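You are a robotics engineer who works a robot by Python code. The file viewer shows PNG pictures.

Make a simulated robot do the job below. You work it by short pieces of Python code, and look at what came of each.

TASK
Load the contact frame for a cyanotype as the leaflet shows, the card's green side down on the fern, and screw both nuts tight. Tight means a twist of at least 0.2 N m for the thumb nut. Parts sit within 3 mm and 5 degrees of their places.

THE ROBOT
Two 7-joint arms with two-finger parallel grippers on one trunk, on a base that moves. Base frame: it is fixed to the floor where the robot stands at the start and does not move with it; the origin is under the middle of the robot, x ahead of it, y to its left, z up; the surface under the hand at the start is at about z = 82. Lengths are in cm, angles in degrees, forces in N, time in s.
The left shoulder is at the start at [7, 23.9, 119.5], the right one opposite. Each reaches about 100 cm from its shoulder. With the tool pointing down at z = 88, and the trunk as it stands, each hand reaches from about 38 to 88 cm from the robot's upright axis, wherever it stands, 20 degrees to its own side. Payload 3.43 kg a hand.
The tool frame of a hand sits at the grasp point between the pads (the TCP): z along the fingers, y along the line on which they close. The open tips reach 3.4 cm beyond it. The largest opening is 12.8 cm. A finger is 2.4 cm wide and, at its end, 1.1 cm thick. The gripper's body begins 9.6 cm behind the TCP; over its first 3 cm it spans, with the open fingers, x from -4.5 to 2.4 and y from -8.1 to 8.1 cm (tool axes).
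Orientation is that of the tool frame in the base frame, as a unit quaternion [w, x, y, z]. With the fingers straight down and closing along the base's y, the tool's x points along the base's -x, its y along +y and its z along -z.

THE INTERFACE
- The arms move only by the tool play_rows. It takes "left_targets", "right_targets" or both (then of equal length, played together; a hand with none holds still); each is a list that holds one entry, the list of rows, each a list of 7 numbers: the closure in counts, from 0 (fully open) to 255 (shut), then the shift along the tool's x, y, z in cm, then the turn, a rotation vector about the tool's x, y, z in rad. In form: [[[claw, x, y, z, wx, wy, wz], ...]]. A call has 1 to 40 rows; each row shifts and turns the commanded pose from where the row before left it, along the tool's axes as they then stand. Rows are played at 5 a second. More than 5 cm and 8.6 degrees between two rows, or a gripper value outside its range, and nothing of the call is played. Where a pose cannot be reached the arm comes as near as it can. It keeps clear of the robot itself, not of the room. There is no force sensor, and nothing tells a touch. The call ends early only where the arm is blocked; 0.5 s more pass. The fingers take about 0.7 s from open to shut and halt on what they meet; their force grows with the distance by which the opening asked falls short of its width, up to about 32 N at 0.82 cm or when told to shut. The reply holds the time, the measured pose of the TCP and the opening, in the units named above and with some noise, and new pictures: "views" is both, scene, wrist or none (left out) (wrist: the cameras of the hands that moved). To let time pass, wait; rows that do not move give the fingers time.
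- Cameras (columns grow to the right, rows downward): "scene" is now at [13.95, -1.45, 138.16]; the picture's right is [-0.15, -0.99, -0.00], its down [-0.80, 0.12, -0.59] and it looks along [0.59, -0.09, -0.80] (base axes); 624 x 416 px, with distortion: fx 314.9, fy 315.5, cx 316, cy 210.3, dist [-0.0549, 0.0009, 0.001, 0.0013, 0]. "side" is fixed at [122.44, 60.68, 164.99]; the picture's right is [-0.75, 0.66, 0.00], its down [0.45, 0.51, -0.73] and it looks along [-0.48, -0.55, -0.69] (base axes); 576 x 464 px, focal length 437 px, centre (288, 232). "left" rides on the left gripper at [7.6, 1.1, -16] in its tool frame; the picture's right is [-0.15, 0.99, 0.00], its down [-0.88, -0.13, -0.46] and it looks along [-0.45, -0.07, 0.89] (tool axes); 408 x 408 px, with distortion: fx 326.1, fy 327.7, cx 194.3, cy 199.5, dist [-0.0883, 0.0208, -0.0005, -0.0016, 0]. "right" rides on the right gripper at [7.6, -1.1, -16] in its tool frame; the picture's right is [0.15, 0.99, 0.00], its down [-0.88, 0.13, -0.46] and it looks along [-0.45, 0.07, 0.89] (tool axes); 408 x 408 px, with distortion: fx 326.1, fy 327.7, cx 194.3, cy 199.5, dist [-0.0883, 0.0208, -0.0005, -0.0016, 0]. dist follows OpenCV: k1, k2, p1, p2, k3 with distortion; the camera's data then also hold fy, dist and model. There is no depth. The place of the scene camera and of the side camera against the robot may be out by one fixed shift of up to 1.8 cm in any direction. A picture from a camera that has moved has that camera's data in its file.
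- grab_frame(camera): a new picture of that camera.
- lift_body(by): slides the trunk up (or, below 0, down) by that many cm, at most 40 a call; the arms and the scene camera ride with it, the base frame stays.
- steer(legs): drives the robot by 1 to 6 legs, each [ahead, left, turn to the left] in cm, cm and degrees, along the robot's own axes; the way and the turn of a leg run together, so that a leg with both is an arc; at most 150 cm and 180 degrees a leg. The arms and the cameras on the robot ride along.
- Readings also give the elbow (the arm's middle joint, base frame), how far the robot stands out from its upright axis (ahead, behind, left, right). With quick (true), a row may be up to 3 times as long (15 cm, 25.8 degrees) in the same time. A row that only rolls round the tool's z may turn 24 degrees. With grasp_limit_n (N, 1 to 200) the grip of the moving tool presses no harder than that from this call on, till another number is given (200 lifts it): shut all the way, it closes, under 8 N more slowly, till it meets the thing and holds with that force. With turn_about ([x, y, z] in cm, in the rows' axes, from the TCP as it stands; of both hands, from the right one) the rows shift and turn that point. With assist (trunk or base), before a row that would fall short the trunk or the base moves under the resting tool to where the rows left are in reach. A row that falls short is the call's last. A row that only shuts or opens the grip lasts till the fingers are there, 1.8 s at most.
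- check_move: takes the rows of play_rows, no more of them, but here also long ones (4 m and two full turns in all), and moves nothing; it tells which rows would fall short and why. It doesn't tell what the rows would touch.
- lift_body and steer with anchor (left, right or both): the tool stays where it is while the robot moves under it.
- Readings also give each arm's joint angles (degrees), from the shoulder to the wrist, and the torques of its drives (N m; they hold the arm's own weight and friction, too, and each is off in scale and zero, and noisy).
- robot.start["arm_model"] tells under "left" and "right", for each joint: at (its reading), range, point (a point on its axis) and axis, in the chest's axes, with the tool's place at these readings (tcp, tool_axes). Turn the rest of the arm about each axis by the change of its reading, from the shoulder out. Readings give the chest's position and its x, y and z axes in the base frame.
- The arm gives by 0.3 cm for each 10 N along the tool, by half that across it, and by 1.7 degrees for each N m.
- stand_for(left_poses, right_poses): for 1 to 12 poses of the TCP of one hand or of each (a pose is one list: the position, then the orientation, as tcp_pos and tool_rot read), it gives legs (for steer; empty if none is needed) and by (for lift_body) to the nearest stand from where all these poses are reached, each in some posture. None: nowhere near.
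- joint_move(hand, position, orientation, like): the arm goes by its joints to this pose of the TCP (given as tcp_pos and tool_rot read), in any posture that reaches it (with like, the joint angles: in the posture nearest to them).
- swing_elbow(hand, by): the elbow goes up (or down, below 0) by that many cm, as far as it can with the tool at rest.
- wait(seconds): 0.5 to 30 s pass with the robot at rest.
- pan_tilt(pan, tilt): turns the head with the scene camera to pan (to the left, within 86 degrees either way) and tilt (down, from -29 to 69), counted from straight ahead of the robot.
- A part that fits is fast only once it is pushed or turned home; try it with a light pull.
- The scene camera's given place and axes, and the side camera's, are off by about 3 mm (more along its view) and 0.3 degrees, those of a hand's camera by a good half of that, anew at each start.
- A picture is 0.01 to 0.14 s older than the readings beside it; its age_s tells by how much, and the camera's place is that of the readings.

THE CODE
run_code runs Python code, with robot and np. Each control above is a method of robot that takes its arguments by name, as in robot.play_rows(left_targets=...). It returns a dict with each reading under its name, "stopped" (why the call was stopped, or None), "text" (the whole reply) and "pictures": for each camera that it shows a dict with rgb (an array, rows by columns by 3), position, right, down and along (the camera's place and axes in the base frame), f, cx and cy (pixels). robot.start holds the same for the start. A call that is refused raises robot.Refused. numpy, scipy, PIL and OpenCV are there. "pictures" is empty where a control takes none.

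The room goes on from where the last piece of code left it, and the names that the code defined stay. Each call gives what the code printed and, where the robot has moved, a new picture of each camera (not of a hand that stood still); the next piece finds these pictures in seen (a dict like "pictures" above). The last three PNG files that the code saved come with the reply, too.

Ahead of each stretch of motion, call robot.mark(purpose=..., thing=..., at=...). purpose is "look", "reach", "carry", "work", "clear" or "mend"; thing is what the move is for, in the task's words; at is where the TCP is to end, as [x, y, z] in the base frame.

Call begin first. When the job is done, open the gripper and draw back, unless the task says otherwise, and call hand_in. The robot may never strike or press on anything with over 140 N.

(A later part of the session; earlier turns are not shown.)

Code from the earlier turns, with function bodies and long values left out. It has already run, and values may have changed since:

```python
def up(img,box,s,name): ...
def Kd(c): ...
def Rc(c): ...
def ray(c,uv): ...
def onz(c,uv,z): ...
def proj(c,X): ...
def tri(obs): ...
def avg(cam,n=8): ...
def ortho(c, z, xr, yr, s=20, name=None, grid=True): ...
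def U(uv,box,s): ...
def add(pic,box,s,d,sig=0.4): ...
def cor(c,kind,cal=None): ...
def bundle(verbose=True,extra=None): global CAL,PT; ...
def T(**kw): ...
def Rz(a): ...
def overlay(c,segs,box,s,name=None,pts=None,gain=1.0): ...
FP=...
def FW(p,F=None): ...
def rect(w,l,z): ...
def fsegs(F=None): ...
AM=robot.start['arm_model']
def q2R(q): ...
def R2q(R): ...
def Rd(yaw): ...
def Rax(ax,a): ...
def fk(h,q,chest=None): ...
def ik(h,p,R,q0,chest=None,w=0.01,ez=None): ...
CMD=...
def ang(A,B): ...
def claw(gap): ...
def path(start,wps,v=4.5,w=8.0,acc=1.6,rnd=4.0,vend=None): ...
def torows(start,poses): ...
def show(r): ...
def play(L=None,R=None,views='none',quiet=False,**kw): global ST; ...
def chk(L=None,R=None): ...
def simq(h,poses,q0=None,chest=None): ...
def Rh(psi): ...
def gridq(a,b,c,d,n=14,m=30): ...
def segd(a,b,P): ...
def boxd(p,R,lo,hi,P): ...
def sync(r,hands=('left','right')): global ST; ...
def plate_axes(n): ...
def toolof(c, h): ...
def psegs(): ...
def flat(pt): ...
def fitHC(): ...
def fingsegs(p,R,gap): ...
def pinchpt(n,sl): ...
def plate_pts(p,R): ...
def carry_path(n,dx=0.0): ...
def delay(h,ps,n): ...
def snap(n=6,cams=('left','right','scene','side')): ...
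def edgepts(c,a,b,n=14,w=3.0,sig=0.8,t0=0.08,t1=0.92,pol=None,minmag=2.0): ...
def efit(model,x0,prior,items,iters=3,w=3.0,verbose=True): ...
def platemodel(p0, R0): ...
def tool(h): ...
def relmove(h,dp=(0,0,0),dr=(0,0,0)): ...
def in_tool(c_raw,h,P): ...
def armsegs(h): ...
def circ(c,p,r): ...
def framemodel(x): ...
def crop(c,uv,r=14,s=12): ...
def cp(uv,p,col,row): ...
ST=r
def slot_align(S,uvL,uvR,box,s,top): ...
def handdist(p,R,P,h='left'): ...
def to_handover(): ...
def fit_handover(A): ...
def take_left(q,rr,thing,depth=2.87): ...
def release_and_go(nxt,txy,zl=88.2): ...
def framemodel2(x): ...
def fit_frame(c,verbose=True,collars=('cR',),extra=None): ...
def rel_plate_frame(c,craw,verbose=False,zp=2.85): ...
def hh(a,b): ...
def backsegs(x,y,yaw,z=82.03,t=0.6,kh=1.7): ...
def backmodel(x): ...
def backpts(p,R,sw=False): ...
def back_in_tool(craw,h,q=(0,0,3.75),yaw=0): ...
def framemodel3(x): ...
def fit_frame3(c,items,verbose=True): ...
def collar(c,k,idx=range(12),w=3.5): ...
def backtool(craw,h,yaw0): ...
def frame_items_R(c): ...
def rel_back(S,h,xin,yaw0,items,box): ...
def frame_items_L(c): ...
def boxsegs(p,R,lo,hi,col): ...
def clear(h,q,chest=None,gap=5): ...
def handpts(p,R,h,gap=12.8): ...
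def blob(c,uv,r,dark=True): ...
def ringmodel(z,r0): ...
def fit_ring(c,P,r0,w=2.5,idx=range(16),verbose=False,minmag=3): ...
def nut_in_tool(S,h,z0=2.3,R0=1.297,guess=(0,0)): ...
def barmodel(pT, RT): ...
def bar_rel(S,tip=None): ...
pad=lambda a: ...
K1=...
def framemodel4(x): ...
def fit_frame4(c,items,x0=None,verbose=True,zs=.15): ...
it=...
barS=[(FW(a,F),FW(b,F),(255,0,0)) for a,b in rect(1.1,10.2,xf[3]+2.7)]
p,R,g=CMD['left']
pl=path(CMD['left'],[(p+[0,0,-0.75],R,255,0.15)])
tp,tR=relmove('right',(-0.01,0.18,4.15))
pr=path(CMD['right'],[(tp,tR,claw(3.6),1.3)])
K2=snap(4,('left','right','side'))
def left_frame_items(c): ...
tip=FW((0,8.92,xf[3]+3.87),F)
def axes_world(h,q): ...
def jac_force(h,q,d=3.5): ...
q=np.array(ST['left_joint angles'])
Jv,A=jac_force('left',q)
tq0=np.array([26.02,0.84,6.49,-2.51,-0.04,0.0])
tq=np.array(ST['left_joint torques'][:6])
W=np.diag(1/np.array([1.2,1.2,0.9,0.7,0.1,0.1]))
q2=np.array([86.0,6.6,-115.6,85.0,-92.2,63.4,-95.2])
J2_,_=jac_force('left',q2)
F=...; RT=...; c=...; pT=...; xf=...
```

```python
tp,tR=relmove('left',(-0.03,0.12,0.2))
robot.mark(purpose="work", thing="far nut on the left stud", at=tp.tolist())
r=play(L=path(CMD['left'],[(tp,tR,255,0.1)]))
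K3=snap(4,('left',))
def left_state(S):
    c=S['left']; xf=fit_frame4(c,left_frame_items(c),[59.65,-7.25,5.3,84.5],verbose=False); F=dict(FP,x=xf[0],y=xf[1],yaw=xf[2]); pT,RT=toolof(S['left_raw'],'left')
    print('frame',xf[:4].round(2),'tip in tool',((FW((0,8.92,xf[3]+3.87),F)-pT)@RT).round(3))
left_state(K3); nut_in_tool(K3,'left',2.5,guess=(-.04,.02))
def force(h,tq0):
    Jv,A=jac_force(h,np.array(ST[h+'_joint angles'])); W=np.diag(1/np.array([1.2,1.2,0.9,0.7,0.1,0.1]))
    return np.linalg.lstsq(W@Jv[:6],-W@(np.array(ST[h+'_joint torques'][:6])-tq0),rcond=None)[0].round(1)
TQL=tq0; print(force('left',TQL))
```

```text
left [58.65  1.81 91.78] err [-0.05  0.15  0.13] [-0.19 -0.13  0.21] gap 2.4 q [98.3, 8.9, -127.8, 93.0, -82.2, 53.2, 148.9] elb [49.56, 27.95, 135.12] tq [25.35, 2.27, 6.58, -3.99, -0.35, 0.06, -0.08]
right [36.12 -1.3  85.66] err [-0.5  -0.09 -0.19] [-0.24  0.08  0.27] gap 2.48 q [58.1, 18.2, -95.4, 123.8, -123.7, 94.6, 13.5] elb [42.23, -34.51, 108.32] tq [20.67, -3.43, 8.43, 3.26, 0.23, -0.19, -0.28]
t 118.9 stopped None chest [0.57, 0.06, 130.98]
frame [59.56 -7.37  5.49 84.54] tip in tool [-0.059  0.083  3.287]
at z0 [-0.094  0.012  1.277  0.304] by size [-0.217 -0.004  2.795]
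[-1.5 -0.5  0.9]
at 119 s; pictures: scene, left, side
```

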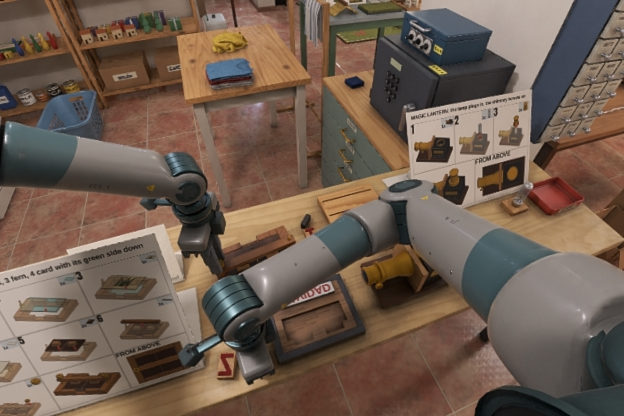

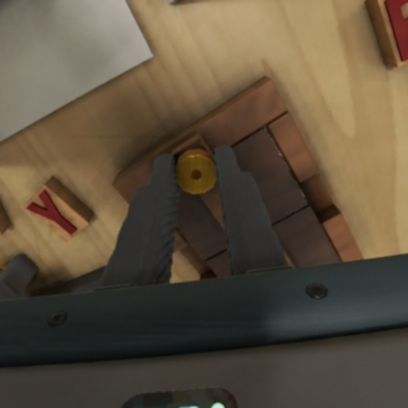

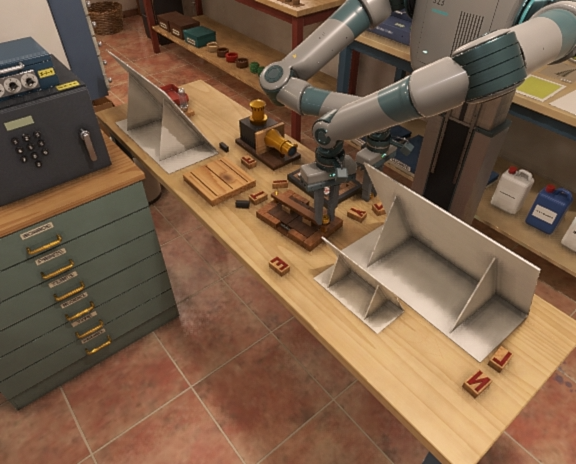

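```python
def spin(start,deg,feed=0.0,c=(0,0),step=22.0,g=None,dxy=(0,0)):
    """turn about the vertical through the tool point c by deg (negative = clockwise from above), sinking by feed"""
    p,R,g0=start; g=g0 if g is None else g; c=np.array([c[0],c[1],0.]); ax=p+R@c
    n=max(2,int(np.ceil(abs(deg)/step))+1); wts=np.ones(n); wts[0]=wts[-1]=0.5; s=np.cumsum(wts)/wts.sum(); out=[]
    for t in s:
        R2=R@Rz(-deg*t); out.append((ax-R2@c+np.array([dxy[0]*t,dxy[1]*t,-feed*t]),R2,g))
    return out
ps=spin(CMD['left'],-240,0.3,(-0.06,0.02))
print(np.round(torows(CMD['left'],ps),3))
o=simq('left',ps); print([(round(x[0][6]),clear('left',x[0],gap=2.5)) for x in o])
print([hh(a,CMD['right']) for a in ps])
rc=chk(L=ps)
```

```text
[[255.      0.003   0.012   0.014   0.      0.      0.19 ]
 [255.      0.003   0.024   0.027   0.      0.      0.381]
 [255.      0.003   0.024   0.027   0.      0.      0.381]
 [255.      0.003   0.024   0.027   0.      0.      0.381]
 [255.      0.003   0.024   0.027   0.      0.      0.381]
 [255.      0.003   0.024   0.027   0.      0.      0.381]
 [255.      0.003   0.024   0.027   0.      0.      0.381]
 [255.      0.003   0.024   0.027   0.      0.      0.381]
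 [255.      0.003   0.024   0.027   0.      0.      0.381]
 [255.      0.003   0.024   0.027   0.      0.      0.381]
 [255.      0.003   0.024   0.027   0.      0.      0.381]
 [255.      0.003   0.012   0.014   0.      0.      0.19 ]]
[(137, (1.9, 'leaflet', 'body')), (115, (2.2, 'leaflet', 'body')), (93, (1.9, 'leaflet', 'body')), (72, (3.4, 'leaflet', 'body')), (50, (3.4, 'leaflet', 'motor')), (28, (3.6, 'leaflet', 'motor')), (7, (3.6, 'leaflet', 'motor')), (-15, (3.5, 'leaflet', 'motor')), (-37, (2.3, 'leaflet', 'body')), (-59, (2.3, 'leaflet', 'body')), (-80, (2.1, 'leaflet', 'body')), (-91, (2.1, 'leaflet', 'body'))]
[8.7, 10.4, 10.6, 10.7, 10.1, 8.8, 8.4, 8.6, 8.4, 8.8, 7.8, 8.1]
every row is in reach
at 119 s; pictures: scene, side
```

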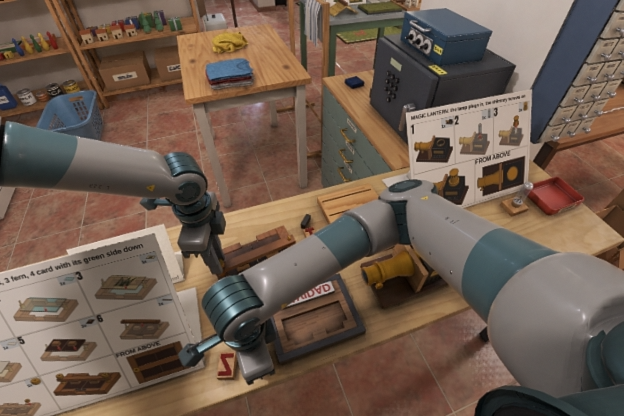

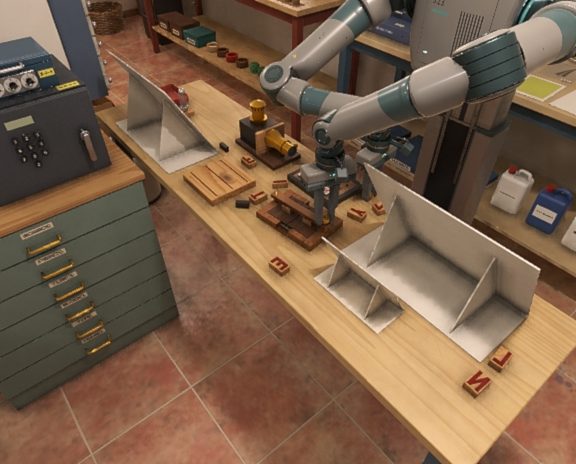

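```python
robot.mark(purpose="work", thing="far nut on the left stud", at=(CMD['left'][0]+[0,0,-0.2]).tolist())
r=play(L=spin(CMD['left'],-240,0.2,(-0.05,0.01)))
print(force('left',TQL))
K4=snap(4,('left','side'))
nut_in_tool(K4,'left',2.5,guess=(-.08,.02))
overlay(K4['left'],fsegs(),(0,0,408,290),3.2,'a.png',pts=[FW((0,8.92,88.3)),FW((0,-8.92,88.3))],gain=1.5)
up(K4['side']['rgb'],(290,190,350,245),16,'b.png')
```

```text
left [58.74  1.86 91.71] err [0.09 0.27 0.26] [-0.09 -0.24 -0.02] gap 2.34 q [92.4, 12.1, -119.6, 92.4, -89.1, 60.6, -90.3] elb [49.32, 30.14, 131.95] tq [23.89, -0.62, 8.18, -2.03, 0.08, -0.65, -0.16]
right [36.17 -1.2  85.59] err [-0.45  0.01 -0.26] [-0.24  0.08  0.27] gap 2.48 q [57.7, 18.3, -95.8, 123.2, -124.4, 94.1, 13.1] elb [41.89, -34.53, 109.0] tq [20.57, -2.6, 8.23, 2.84, 0.15, -0.29, -0.34]
t 122.0 stopped None chest [0.57, -0.04, 131.5]
[0.1 2.6 1.7]
at z0 [-0.064  0.015  1.248  0.308] by size [-0.366 -0.025  3.227]
at 122 s; pictures: scene, left, side, a.png, b.png
```

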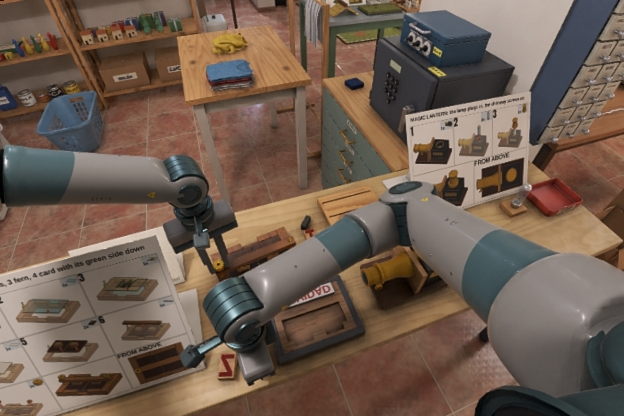

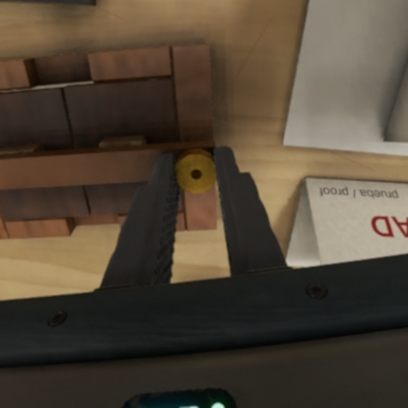

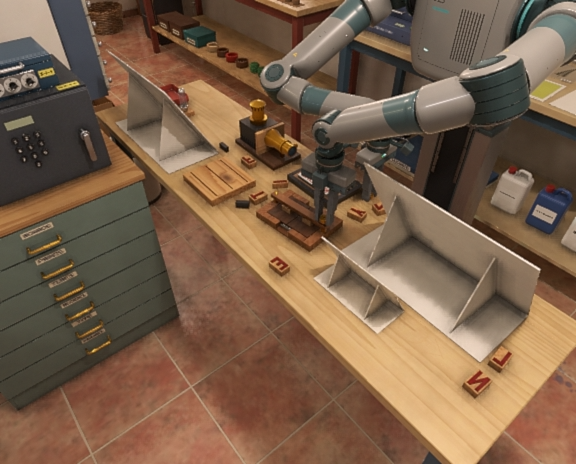

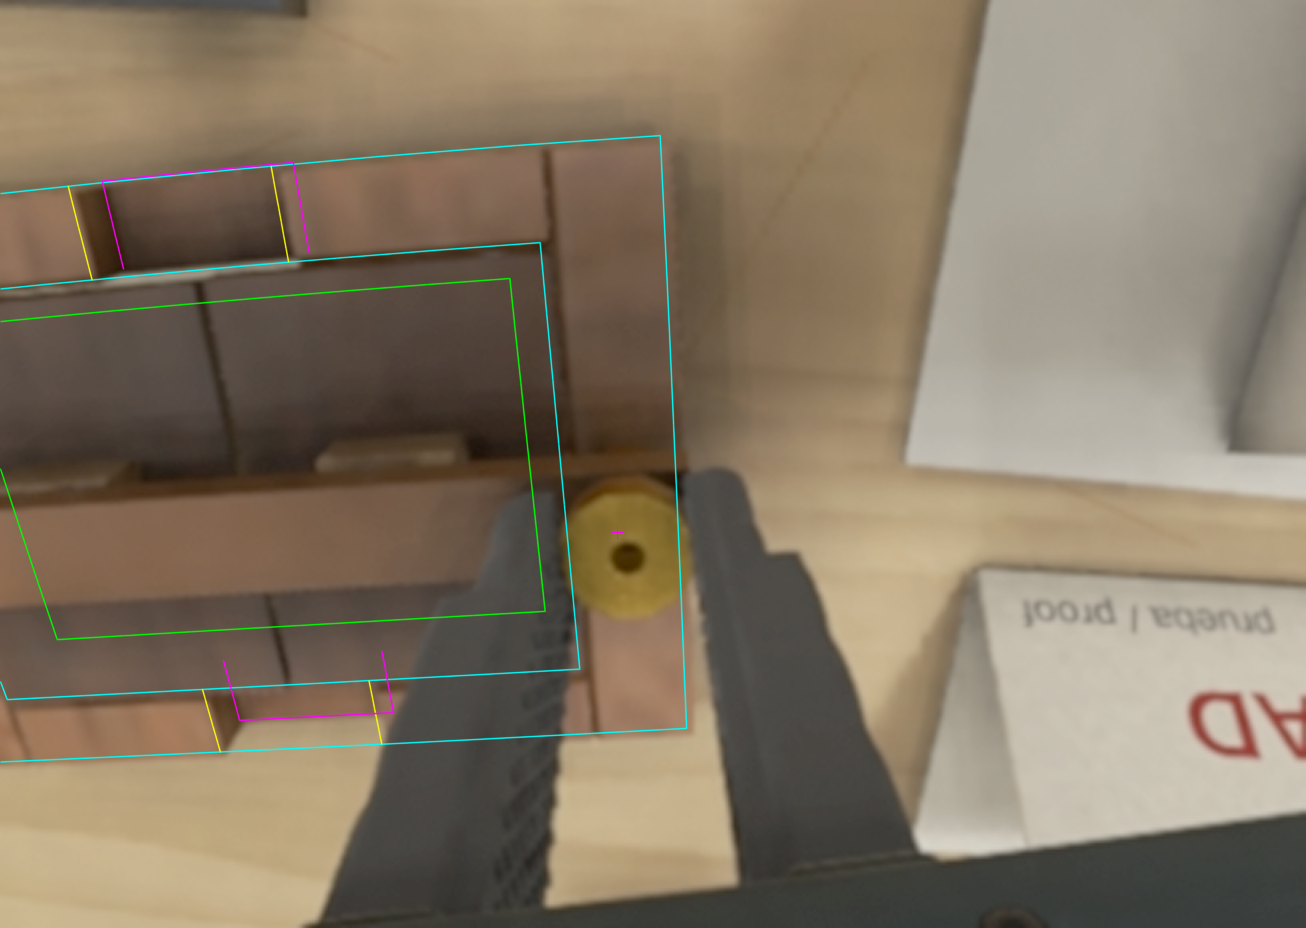

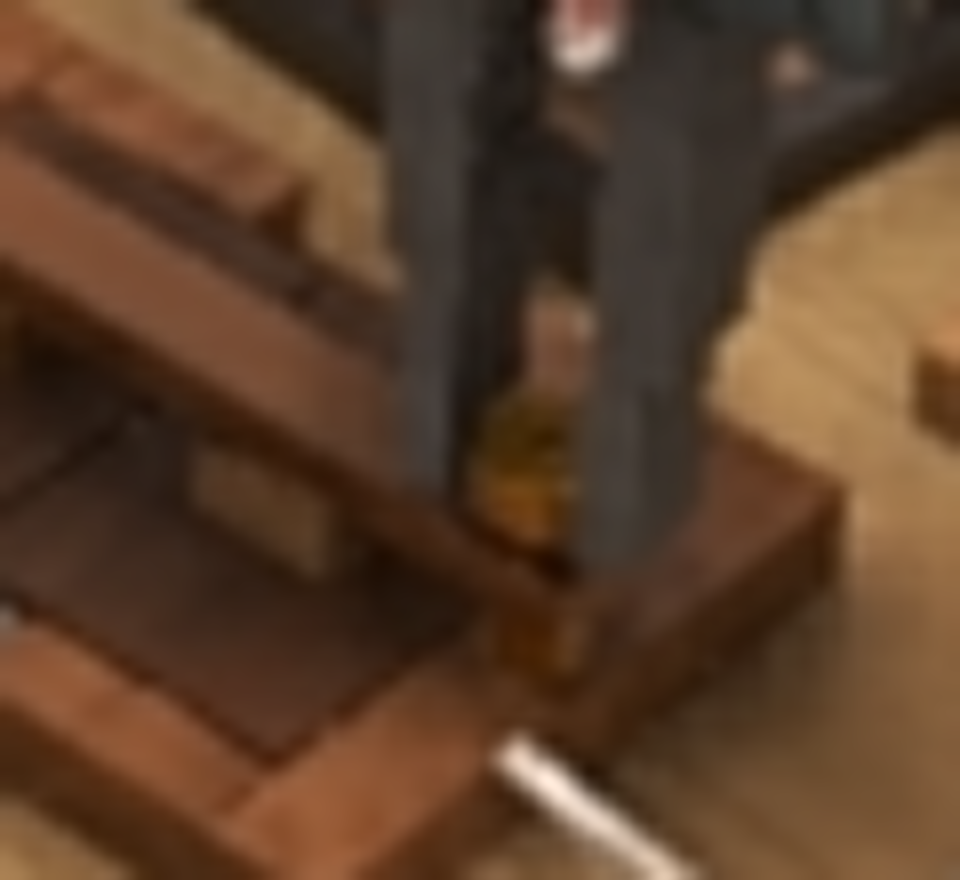

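```python
import inspect
S=snap(6)
from PIL import Image
Image.fromarray(np.clip(S['scene']['rgb'],0,255).astype(np.uint8)).resize((1248,832),Image.LANCZOS).save('a.png')
Image.fromarray(np.clip(S['side']['rgb'],0,255).astype(np.uint8)).resize((1152,928),Image.LANCZOS).save('b.png')
Image.fromarray(np.hstack([np.clip(S[k]['rgb'],0,255).astype(np.uint8) for k in ('left','right')])).resize((1632,816),Image.LANCZOS).save('c.png')
```

```text
at 122 s; pictures: a.png, b.png, c.png
```

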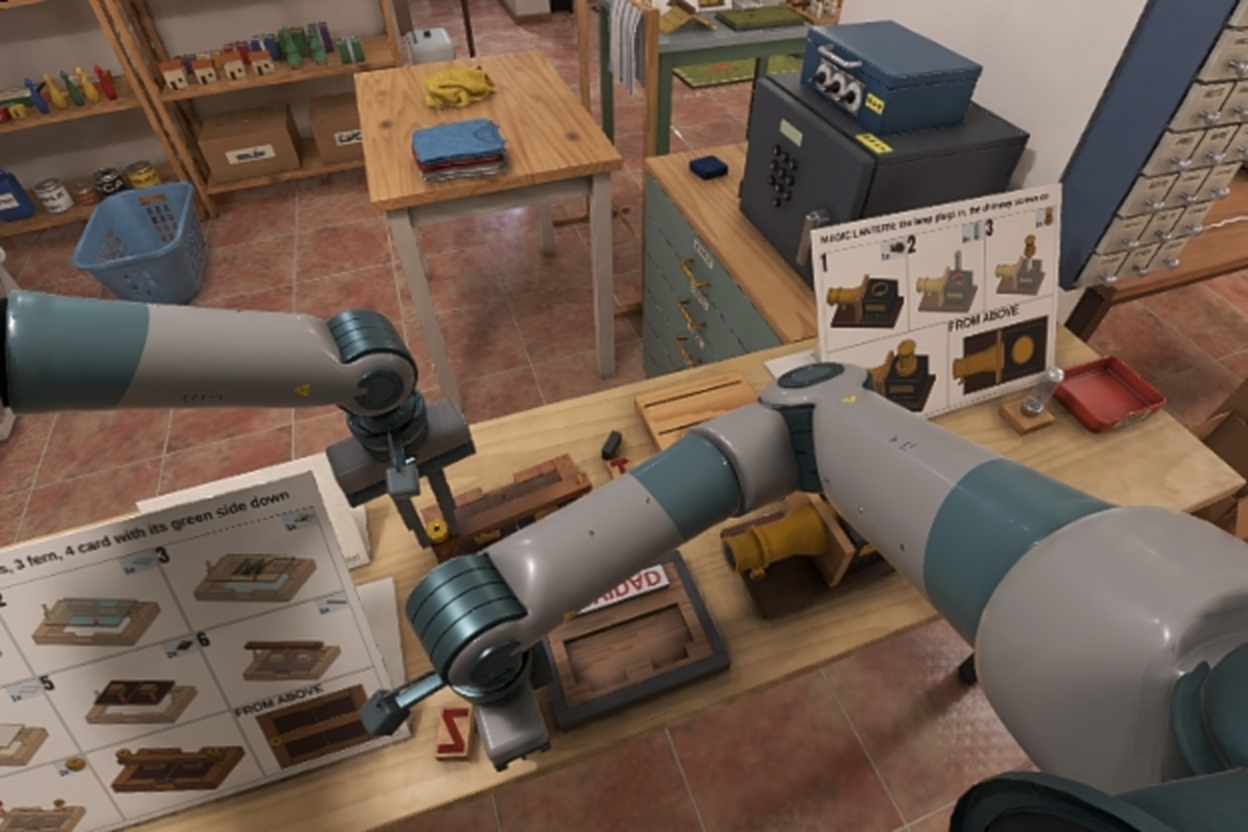

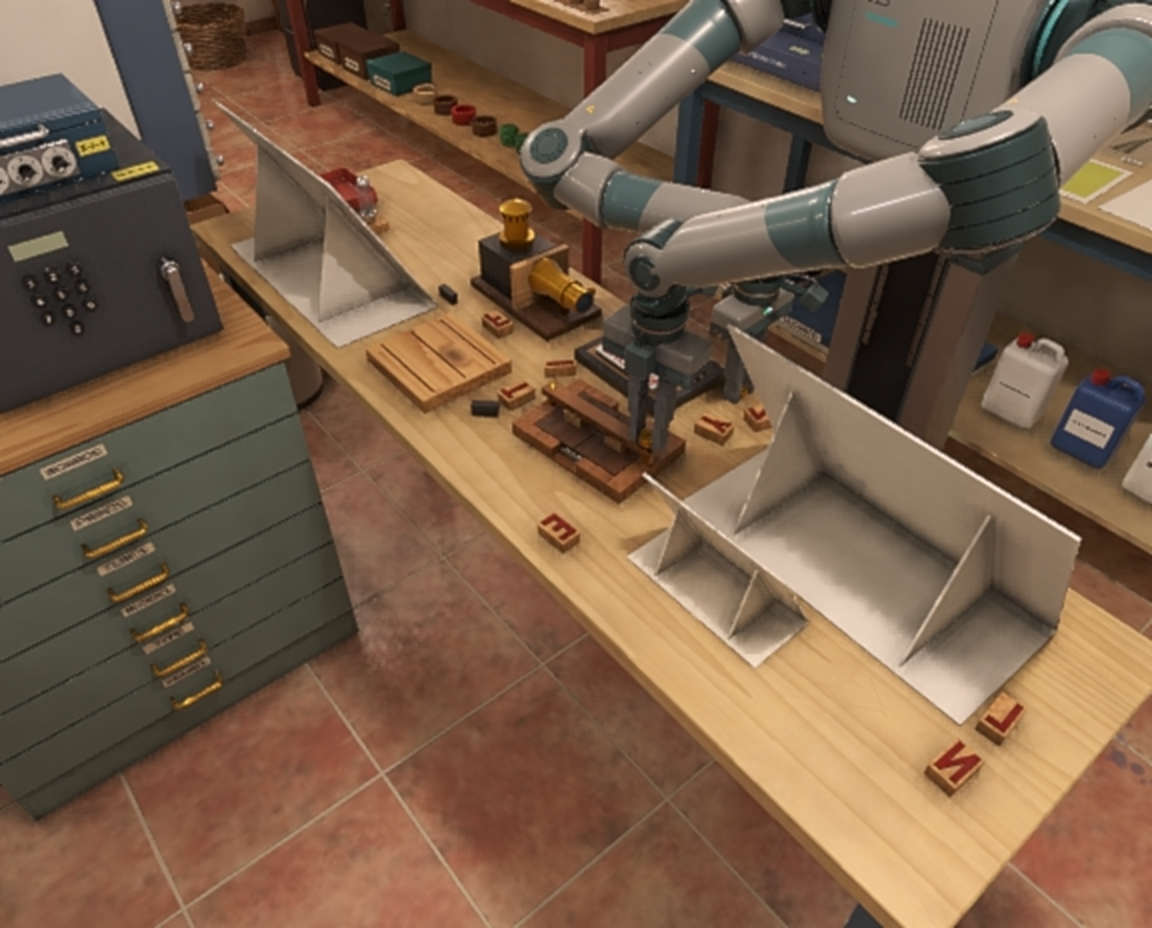

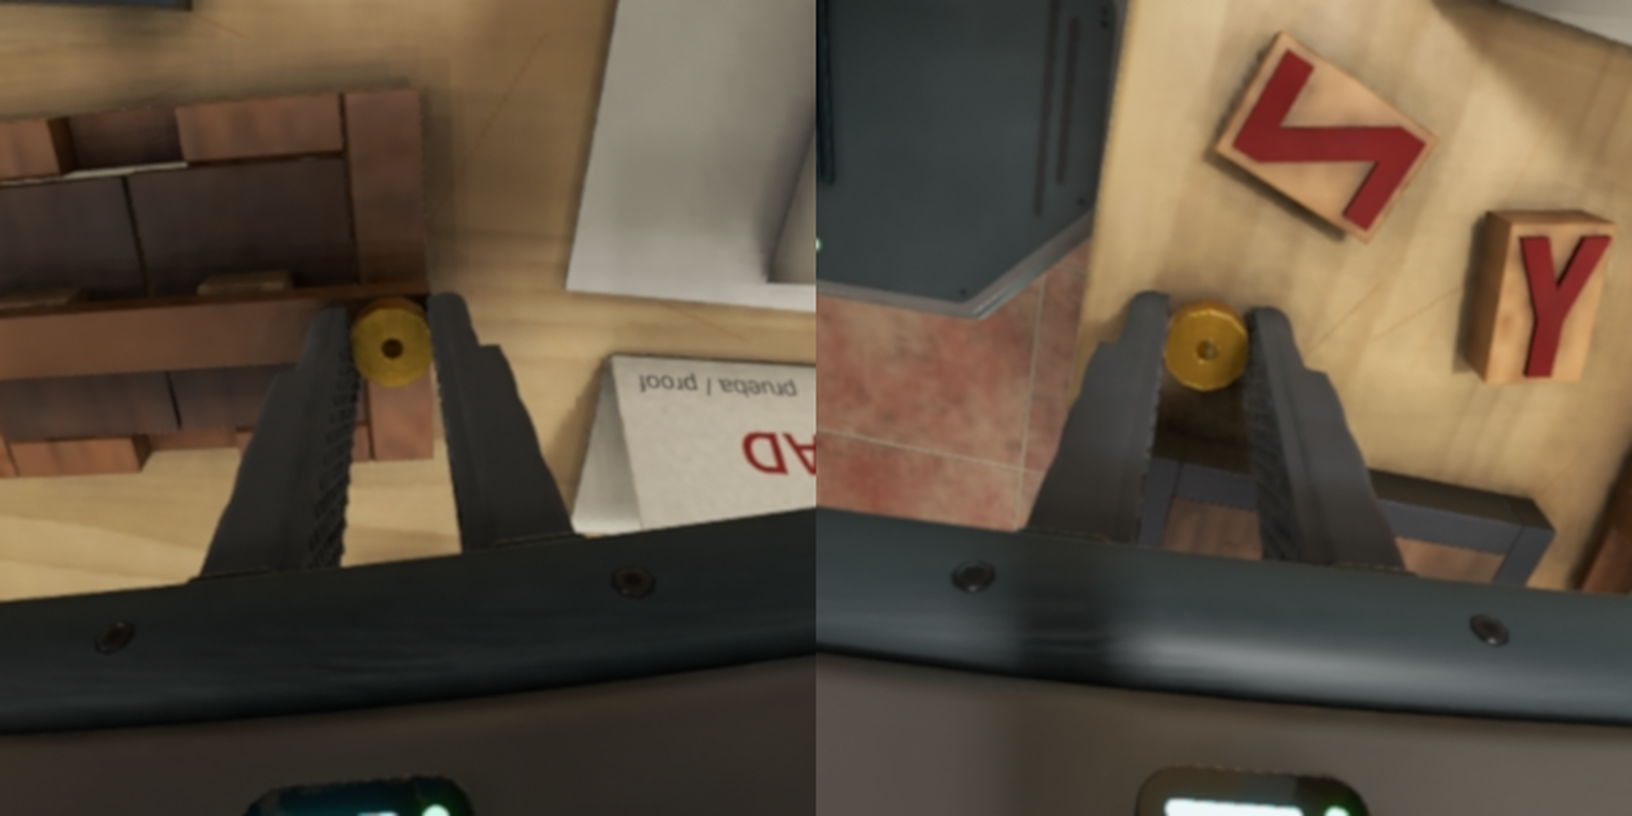

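```python
c=S['left']
d=framemodel4([FP['x'],FP['y'],FP['yaw'],84.5,7.04,10.27,0.82,2.21])
print(d.keys())
overlay(c,list(d.values()),(0,20,260,260),5,'a.png',gain=1.5)
Rr=CMD['right'][1]
pe=np.array([57.9,-16.1,92.85])
pr=path(CMD['right'],[((36.9,-1.6,92.0),Rd(-84),None,3.0),((50,-15.5,94.0),Rd(-15),None),(pe,Rd(15),None,2.5)],v=4.0,rnd=4)
print(len(pr))
qs=simq('right',pr)
for (q,e,J),ps in zip(qs,pr): print(ps[0].round(1),q.round(0),J[3].round(0),clear('right',q,gap=2.5),hh((*tool('left'),claw(2.4)),(ps[0],ps[1],claw(2.5))))
chk(R=pr)
```

```text
dict_keys(['R', 'L', 'NR', 'NL', 'FR', 'FL', 'cR0', 'cR1', 'cR2', 'cR3', 'cR4', 'cR5', 'cR6', 'cR7', 'cR8', 'cR9', 'cR10', 'cR11', 'cL0', 'cL1', 'cL2', 'cL3', 'cL4', 'cL5', 'cL6', 'cL7', 'cL8', 'cL9', 'cL10', 'cL11', 'nNR', 'nNL', 'nFR', 'nFL', 'Lb', 'Rb'])
19
[36.7 -1.3 86.9] [  59.   19.  -95.  123. -123.   94.   12.] [ 43. -35. 110.] (7.7, 'lantern', 'upper') 7.7
[36.8 -1.4 89.4] [  61.   19.  -93.  126. -120.   96.   12.] [ 43. -35. 111.] (8.9, 'lantern', 'upper') 6.1
[37.2 -1.9 91.5] [  63.   19.  -92.  127. -117.   97.   10.] [ 44. -35. 113.] (9.8, 'leaflet', 'body') 5.1
[38.4 -3.2 92.2] [  65.   21.  -92.  127. -115.   95.    1.] [ 44. -36. 114.] (10.0, 'leaflet', 'body') 4.3
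[39.8 -4.7 92.4] [  67.   24.  -93.  127. -114.   93.   -9.] [ 44. -38. 116.] (10.3, 'leaflet', 'body') 3.4
[41.3 -6.3 92.7] [  69.   26.  -93.  126. -113.   91.  -19.] [ 44. -40. 117.] (10.8, 'leaflet', 'body') 3.0
[42.8 -7.8 92.9] [  70.   29.  -94.  125. -112.   89.  -30.] [ 44. -42. 118.] (11.6, 'leaflet', 'body') 2.8
[44.2 -9.4 93.1] [  72.   31.  -94.  124. -111.   88.  -41.] [ 43. -43. 119.] (12.4, 'leaflet', 'body') 3.2
[ 45.7 -10.9  93.3] [  73.   33.  -95.  122. -109.   86.  -52.] [ 43. -44. 120.] (13.5, 'leaflet', 'body') 4.1
[ 47.2 -12.5  93.6] [  74.   35.  -95.  121. -108.   85.  -63.] [ 43. -46. 121.] (14.7, 'leaflet', 'body') 5.3
[ 48.6 -14.1  93.8] [  76.   37.  -96.  119. -107.   83.  -74.] [ 42. -47. 122.] (16.1, 'leaflet', 'body') 5.5
[ 50.  -15.1  93.9] [  76.   38.  -96.  117. -106.   82.  -83.] [ 42. -47. 123.] (17.0, 'leaflet', 'body') 5.3
[ 51.2 -15.5  93.8] [  77.   38.  -96.  115. -106.   82.  -90.] [ 42. -48. 123.] (17.5, 'leaflet', 'body') 5.1
[ 52.4 -15.7  93.6] [  77.   37.  -97.  113. -105.   81.  -97.] [ 42. -47. 123.] (17.7, 'leaflet', 'body') 4.6
[ 53.7 -15.8  93.5] [  78.   37.  -97.  111. -104.   80. -103.] [ 42. -47. 124.] (17.9, 'leaflet', 'body') 4.2
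[ 55.  -15.9  93.3] [  78.   36.  -97.  108. -104.   80. -110.] [ 43. -47. 124.] (18.0, 'leaflet', 'body') 3.9
[ 56.2 -16.   93.1] [  78.   36.  -97.  106. -103.   79. -117.] [ 43. -46. 124.] (18.1, 'leaflet', 'body') 3.9
[ 57.4 -16.1  92.9] [  79.   35.  -98.  103. -102.   79. -123.] [ 43. -46. 124.] (18.2, 'leaflet', 'body') 3.9
[ 57.9 -16.1  92.8] [  79.   35.  -98.  102. -102.   78. -126.] [ 43. -46. 124.] (18.3, 'leaflet', 'body') 4.0
every row is in reach
at 122 s; pictures: scene, side, a.png
```

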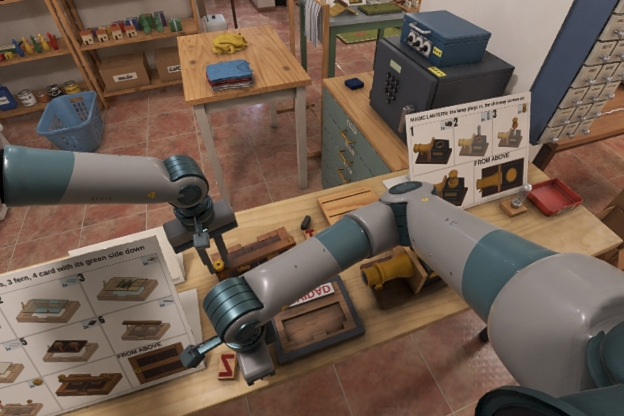

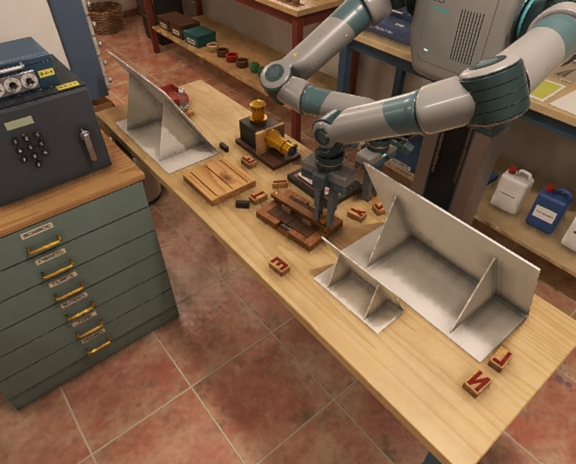

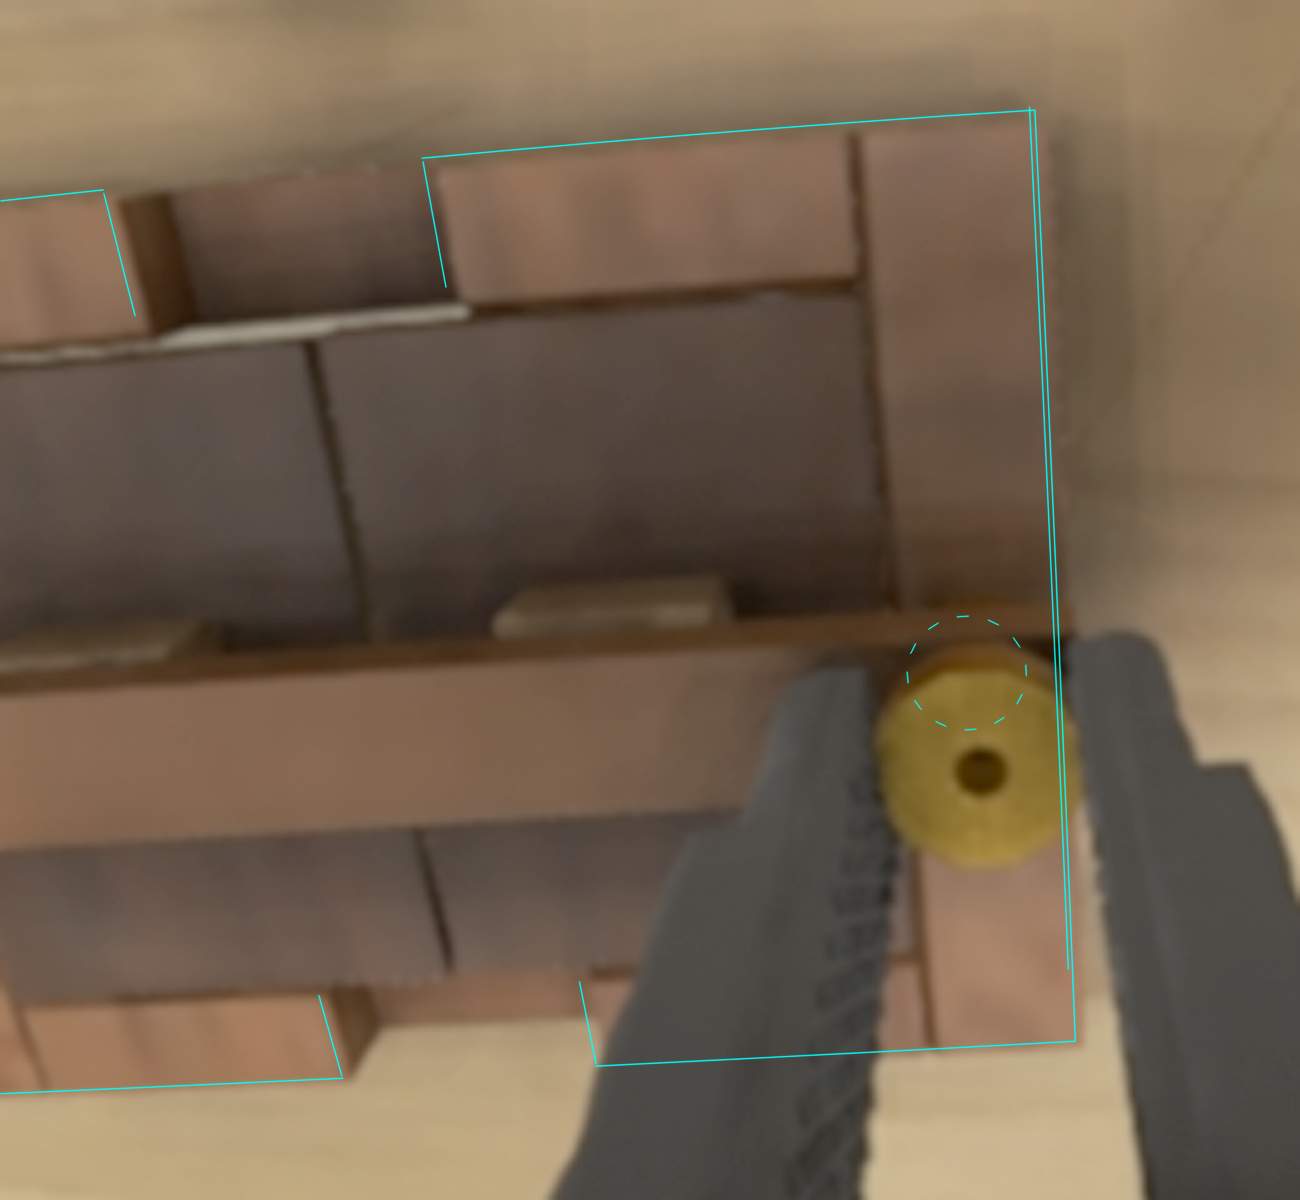

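```python
it=[(c,'NL',dict(w=4,n=10)),(c,'FL',dict(t0=.55,t1=.95,w=4,n=6)),(c,'L',dict(t0=.03,t1=.4,w=4,n=6)),(c,'L',dict(t0=.85,t1=.98,w=3,n=4)),(c,'nNL',dict(n=5,t0=.2,t1=.85,w=3)),(c,'nNR',dict(n=5,t0=.2,t1=.85,w=3)),(c,'nFR',dict(n=5,t0=.2,t1=.85,w=3)),(c,'FR',dict(t0=.7,t1=.98,n=6,w=3)),(c,'NR',dict(t0=.85,t1=.98,n=4,w=3))]
xf=fit_frame4(c,it,[59.55,-6.98,5.27,84.5]); print(xf.round(2))
F=dict(FP,x=xf[0],y=xf[1],yaw=xf[2]); pT,RT=toolof(S['left_raw'],'left'); print('tip in tool',((FW((0,8.92,xf[3]+3.87),F)-pT)@RT).round(3), 'tcp',pT.round(2))
print('right stud',FW((0,-8.92,88.3),F).round(2))
overlay(c,list(framemodel4(xf).values()),(0,20,260,260),5,'a.png',gain=1.5)
pe=np.array([58.0,-16.05,92.9])
pr=path(CMD['right'],[((36.9,-1.9,92.0),Rd(-86),None,3.0),((47,-15.5,93.8),Rd(-30),None),(pe,Rd(15),None,3.0)],v=4.0,rnd=4)
print(len(pr),min(hh((*tool('left'),claw(2.4)),(ps[0],ps[1],claw(2.5))) for ps in pr))
robot.mark(purpose='carry',thing='thumb nut (near one) to the right stud',at=[60.3,-15.9,92.6])
r=play(R=pr)
```

```text
NL:10/+0.15/0.31 FL:1/+0.37/0.00 L:6/-0.11/0.12 L:3/+0.39/0.12 nNL:5/-0.01/0.12 nNR:5/+0.10/0.10 nFR:4/-0.00/0.04 FR:6/+0.08/0.09 NR:4/+0.20/0.39
[59.54 -7.01  5.18 84.46  7.04 10.29  0.82  2.22]
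tip in tool [ 0.007 -0.042  3.312] tcp [58.73  1.92 91.64]
right stud [ 60.34 -15.89  88.3 ]
19 3.6
left [58.75  1.86 91.71] err [0.1  0.27 0.26] [-0.22 -0.13  0.21] gap 2.34 q [92.3, 12.1, -119.7, 92.4, -89.2, 60.5, -90.2] elb [49.46, 30.08, 132.25] tq [24.26, -0.82, 7.43, -0.41, 0.11, -0.8, -0.05]
right [ 57.56 -16.03  92.83] err [-0.44  0.02 -0.07] [0.1  0.13 0.06] gap 2.48 q [78.9, 35.0, -98.0, 103.8, -102.6, 78.3, -124.4] elb [43.36, -45.64, 124.37] tq [26.3, -0.8, 10.16, -0.45, 0.16, -0.35, -0.37]
t 126.2 stopped None chest [0.62, 0.07, 131.71]
at 126 s; pictures: scene, right, side, a.png
```

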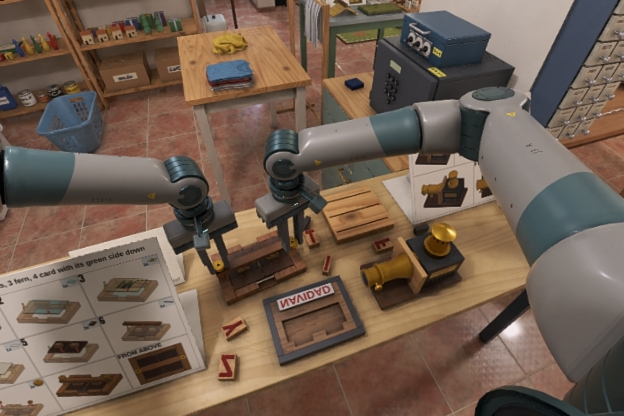

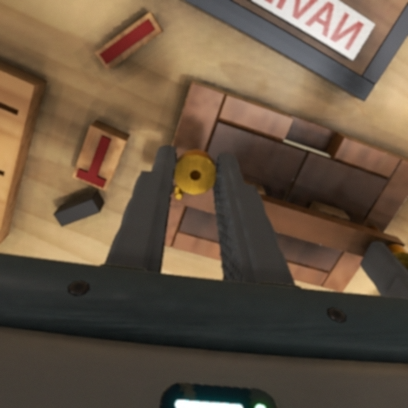

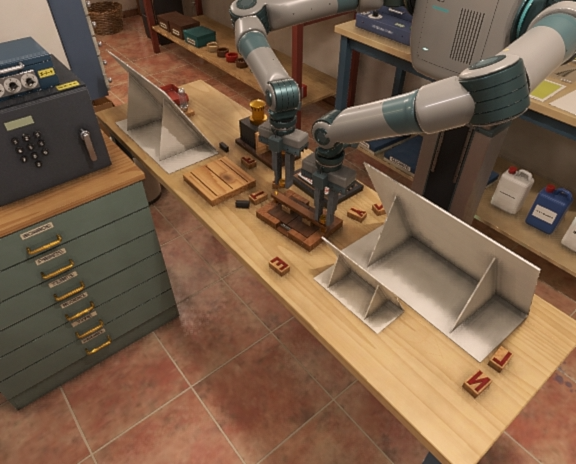

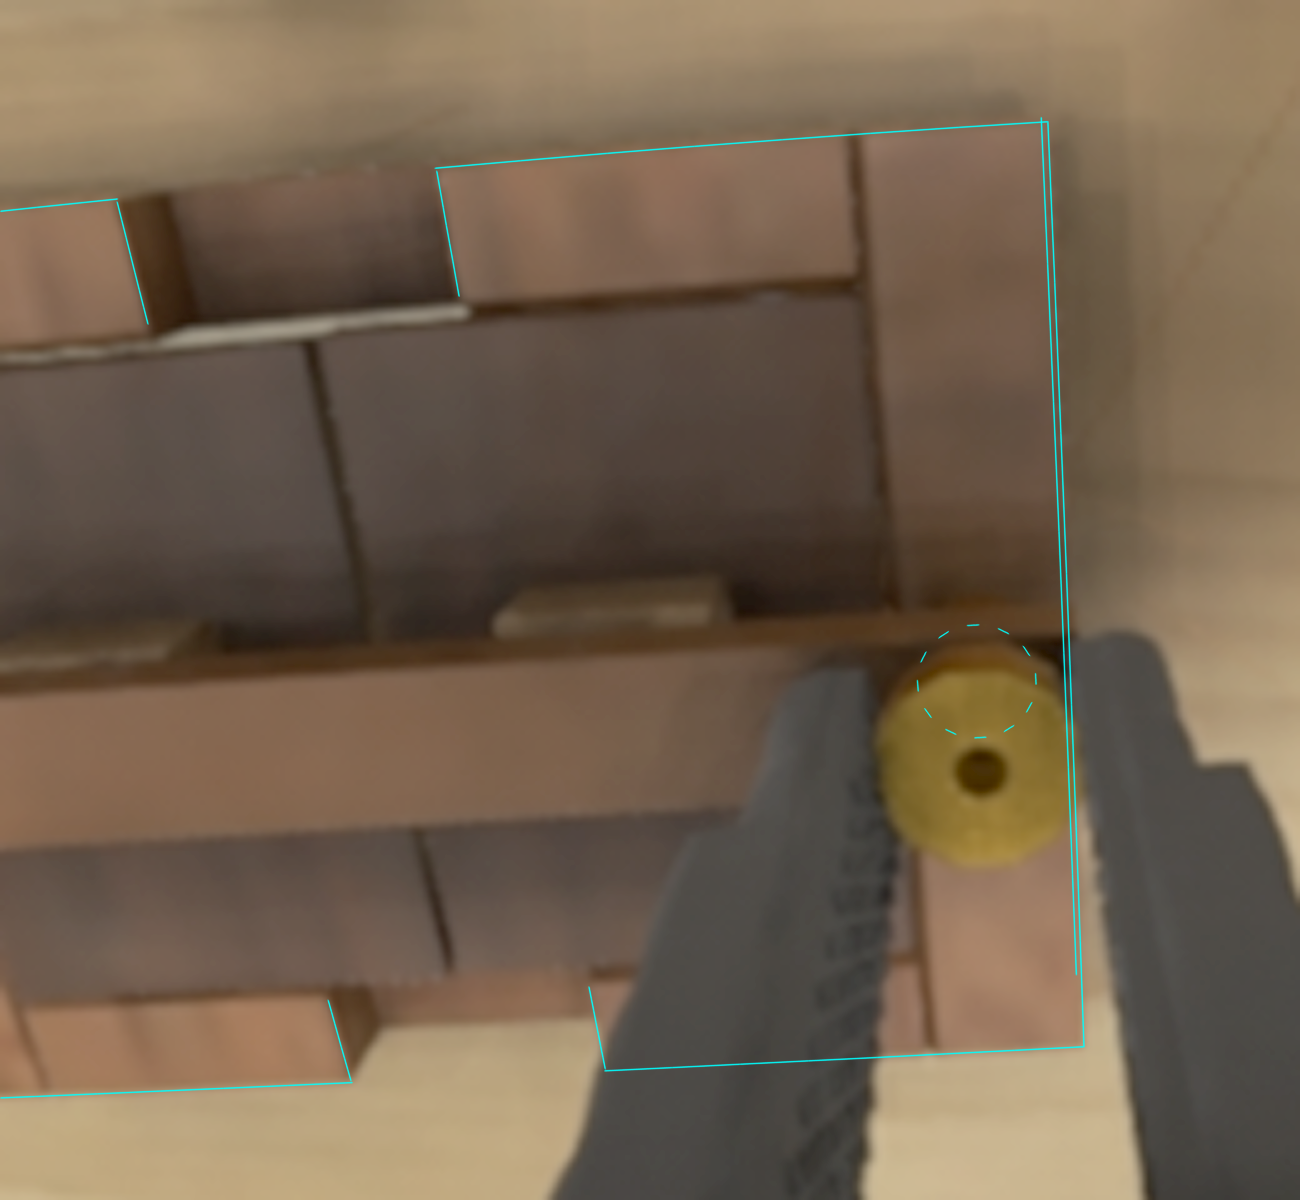

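```python
S=snap(8); N1=S
c=S['right']
it=[(c,'NR',dict(w=4,n=10)),(c,'NL',dict(w=4,n=10)),(c,'FR',dict(t0=.05,t1=.3,w=4,n=6)),(c,'FL',dict(t0=.5,t1=.95,w=4,n=6)),(c,'R',dict(t0=.03,t1=.35,w=4,n=6)),(c,'R',dict(t0=.7,t1=.97,w=3,n=5)),(c,'nNL',dict(n=5,t0=.2,t1=.85,w=3)),(c,'nNR',dict(n=5,t0=.2,t1=.85,w=3))]
xf=fit_frame4(c,it,[59.5,-7.05,5.2,84.5]); print(xf.round(2))
F=dict(FP,x=xf[0],y=xf[1],yaw=xf[2]); pT,RT=toolof(S['right_raw'],'right'); tip=FW((0,-8.92,xf[3]+3.85),F)
print('tip',tip.round(2),'tip in tool',((tip-pT)@RT).round(3),'tcp',pT.round(2))
overlay(c,list(framemodel4(xf).values()),(150,60,408,300),5,'a.png',gain=1.5)
overlay(c,[(FW((0,-8.92,xf[3]+2.7),F),tip)],(160,135,235,215),14,'b.png',gain=1.5,pts=[tip])
q,x=nut_in_tool(S,'right',2.5,guess=(-0.165,0))
```

```text
NR:10/-0.01/0.14 NL:7/+0.05/0.19 FR:2/+0.30/0.10 R:6/-0.33/0.82 R:2/+1.75/0.50 nNL:5/-0.02/0.05 nNR:5/-0.01/0.09
[59.34 -7.13  5.23 84.42  7.03 10.3   0.82  2.22]
tip [ 60.15 -16.01  88.27] tip in tool [-2.753 -0.764  4.574] tcp [ 57.31 -15.98  92.85]
at z0 [-0.15  -0.008  1.266  0.308] by size [-0.339  0.02   2.953]
at 126 s; pictures: a.png, b.png
```

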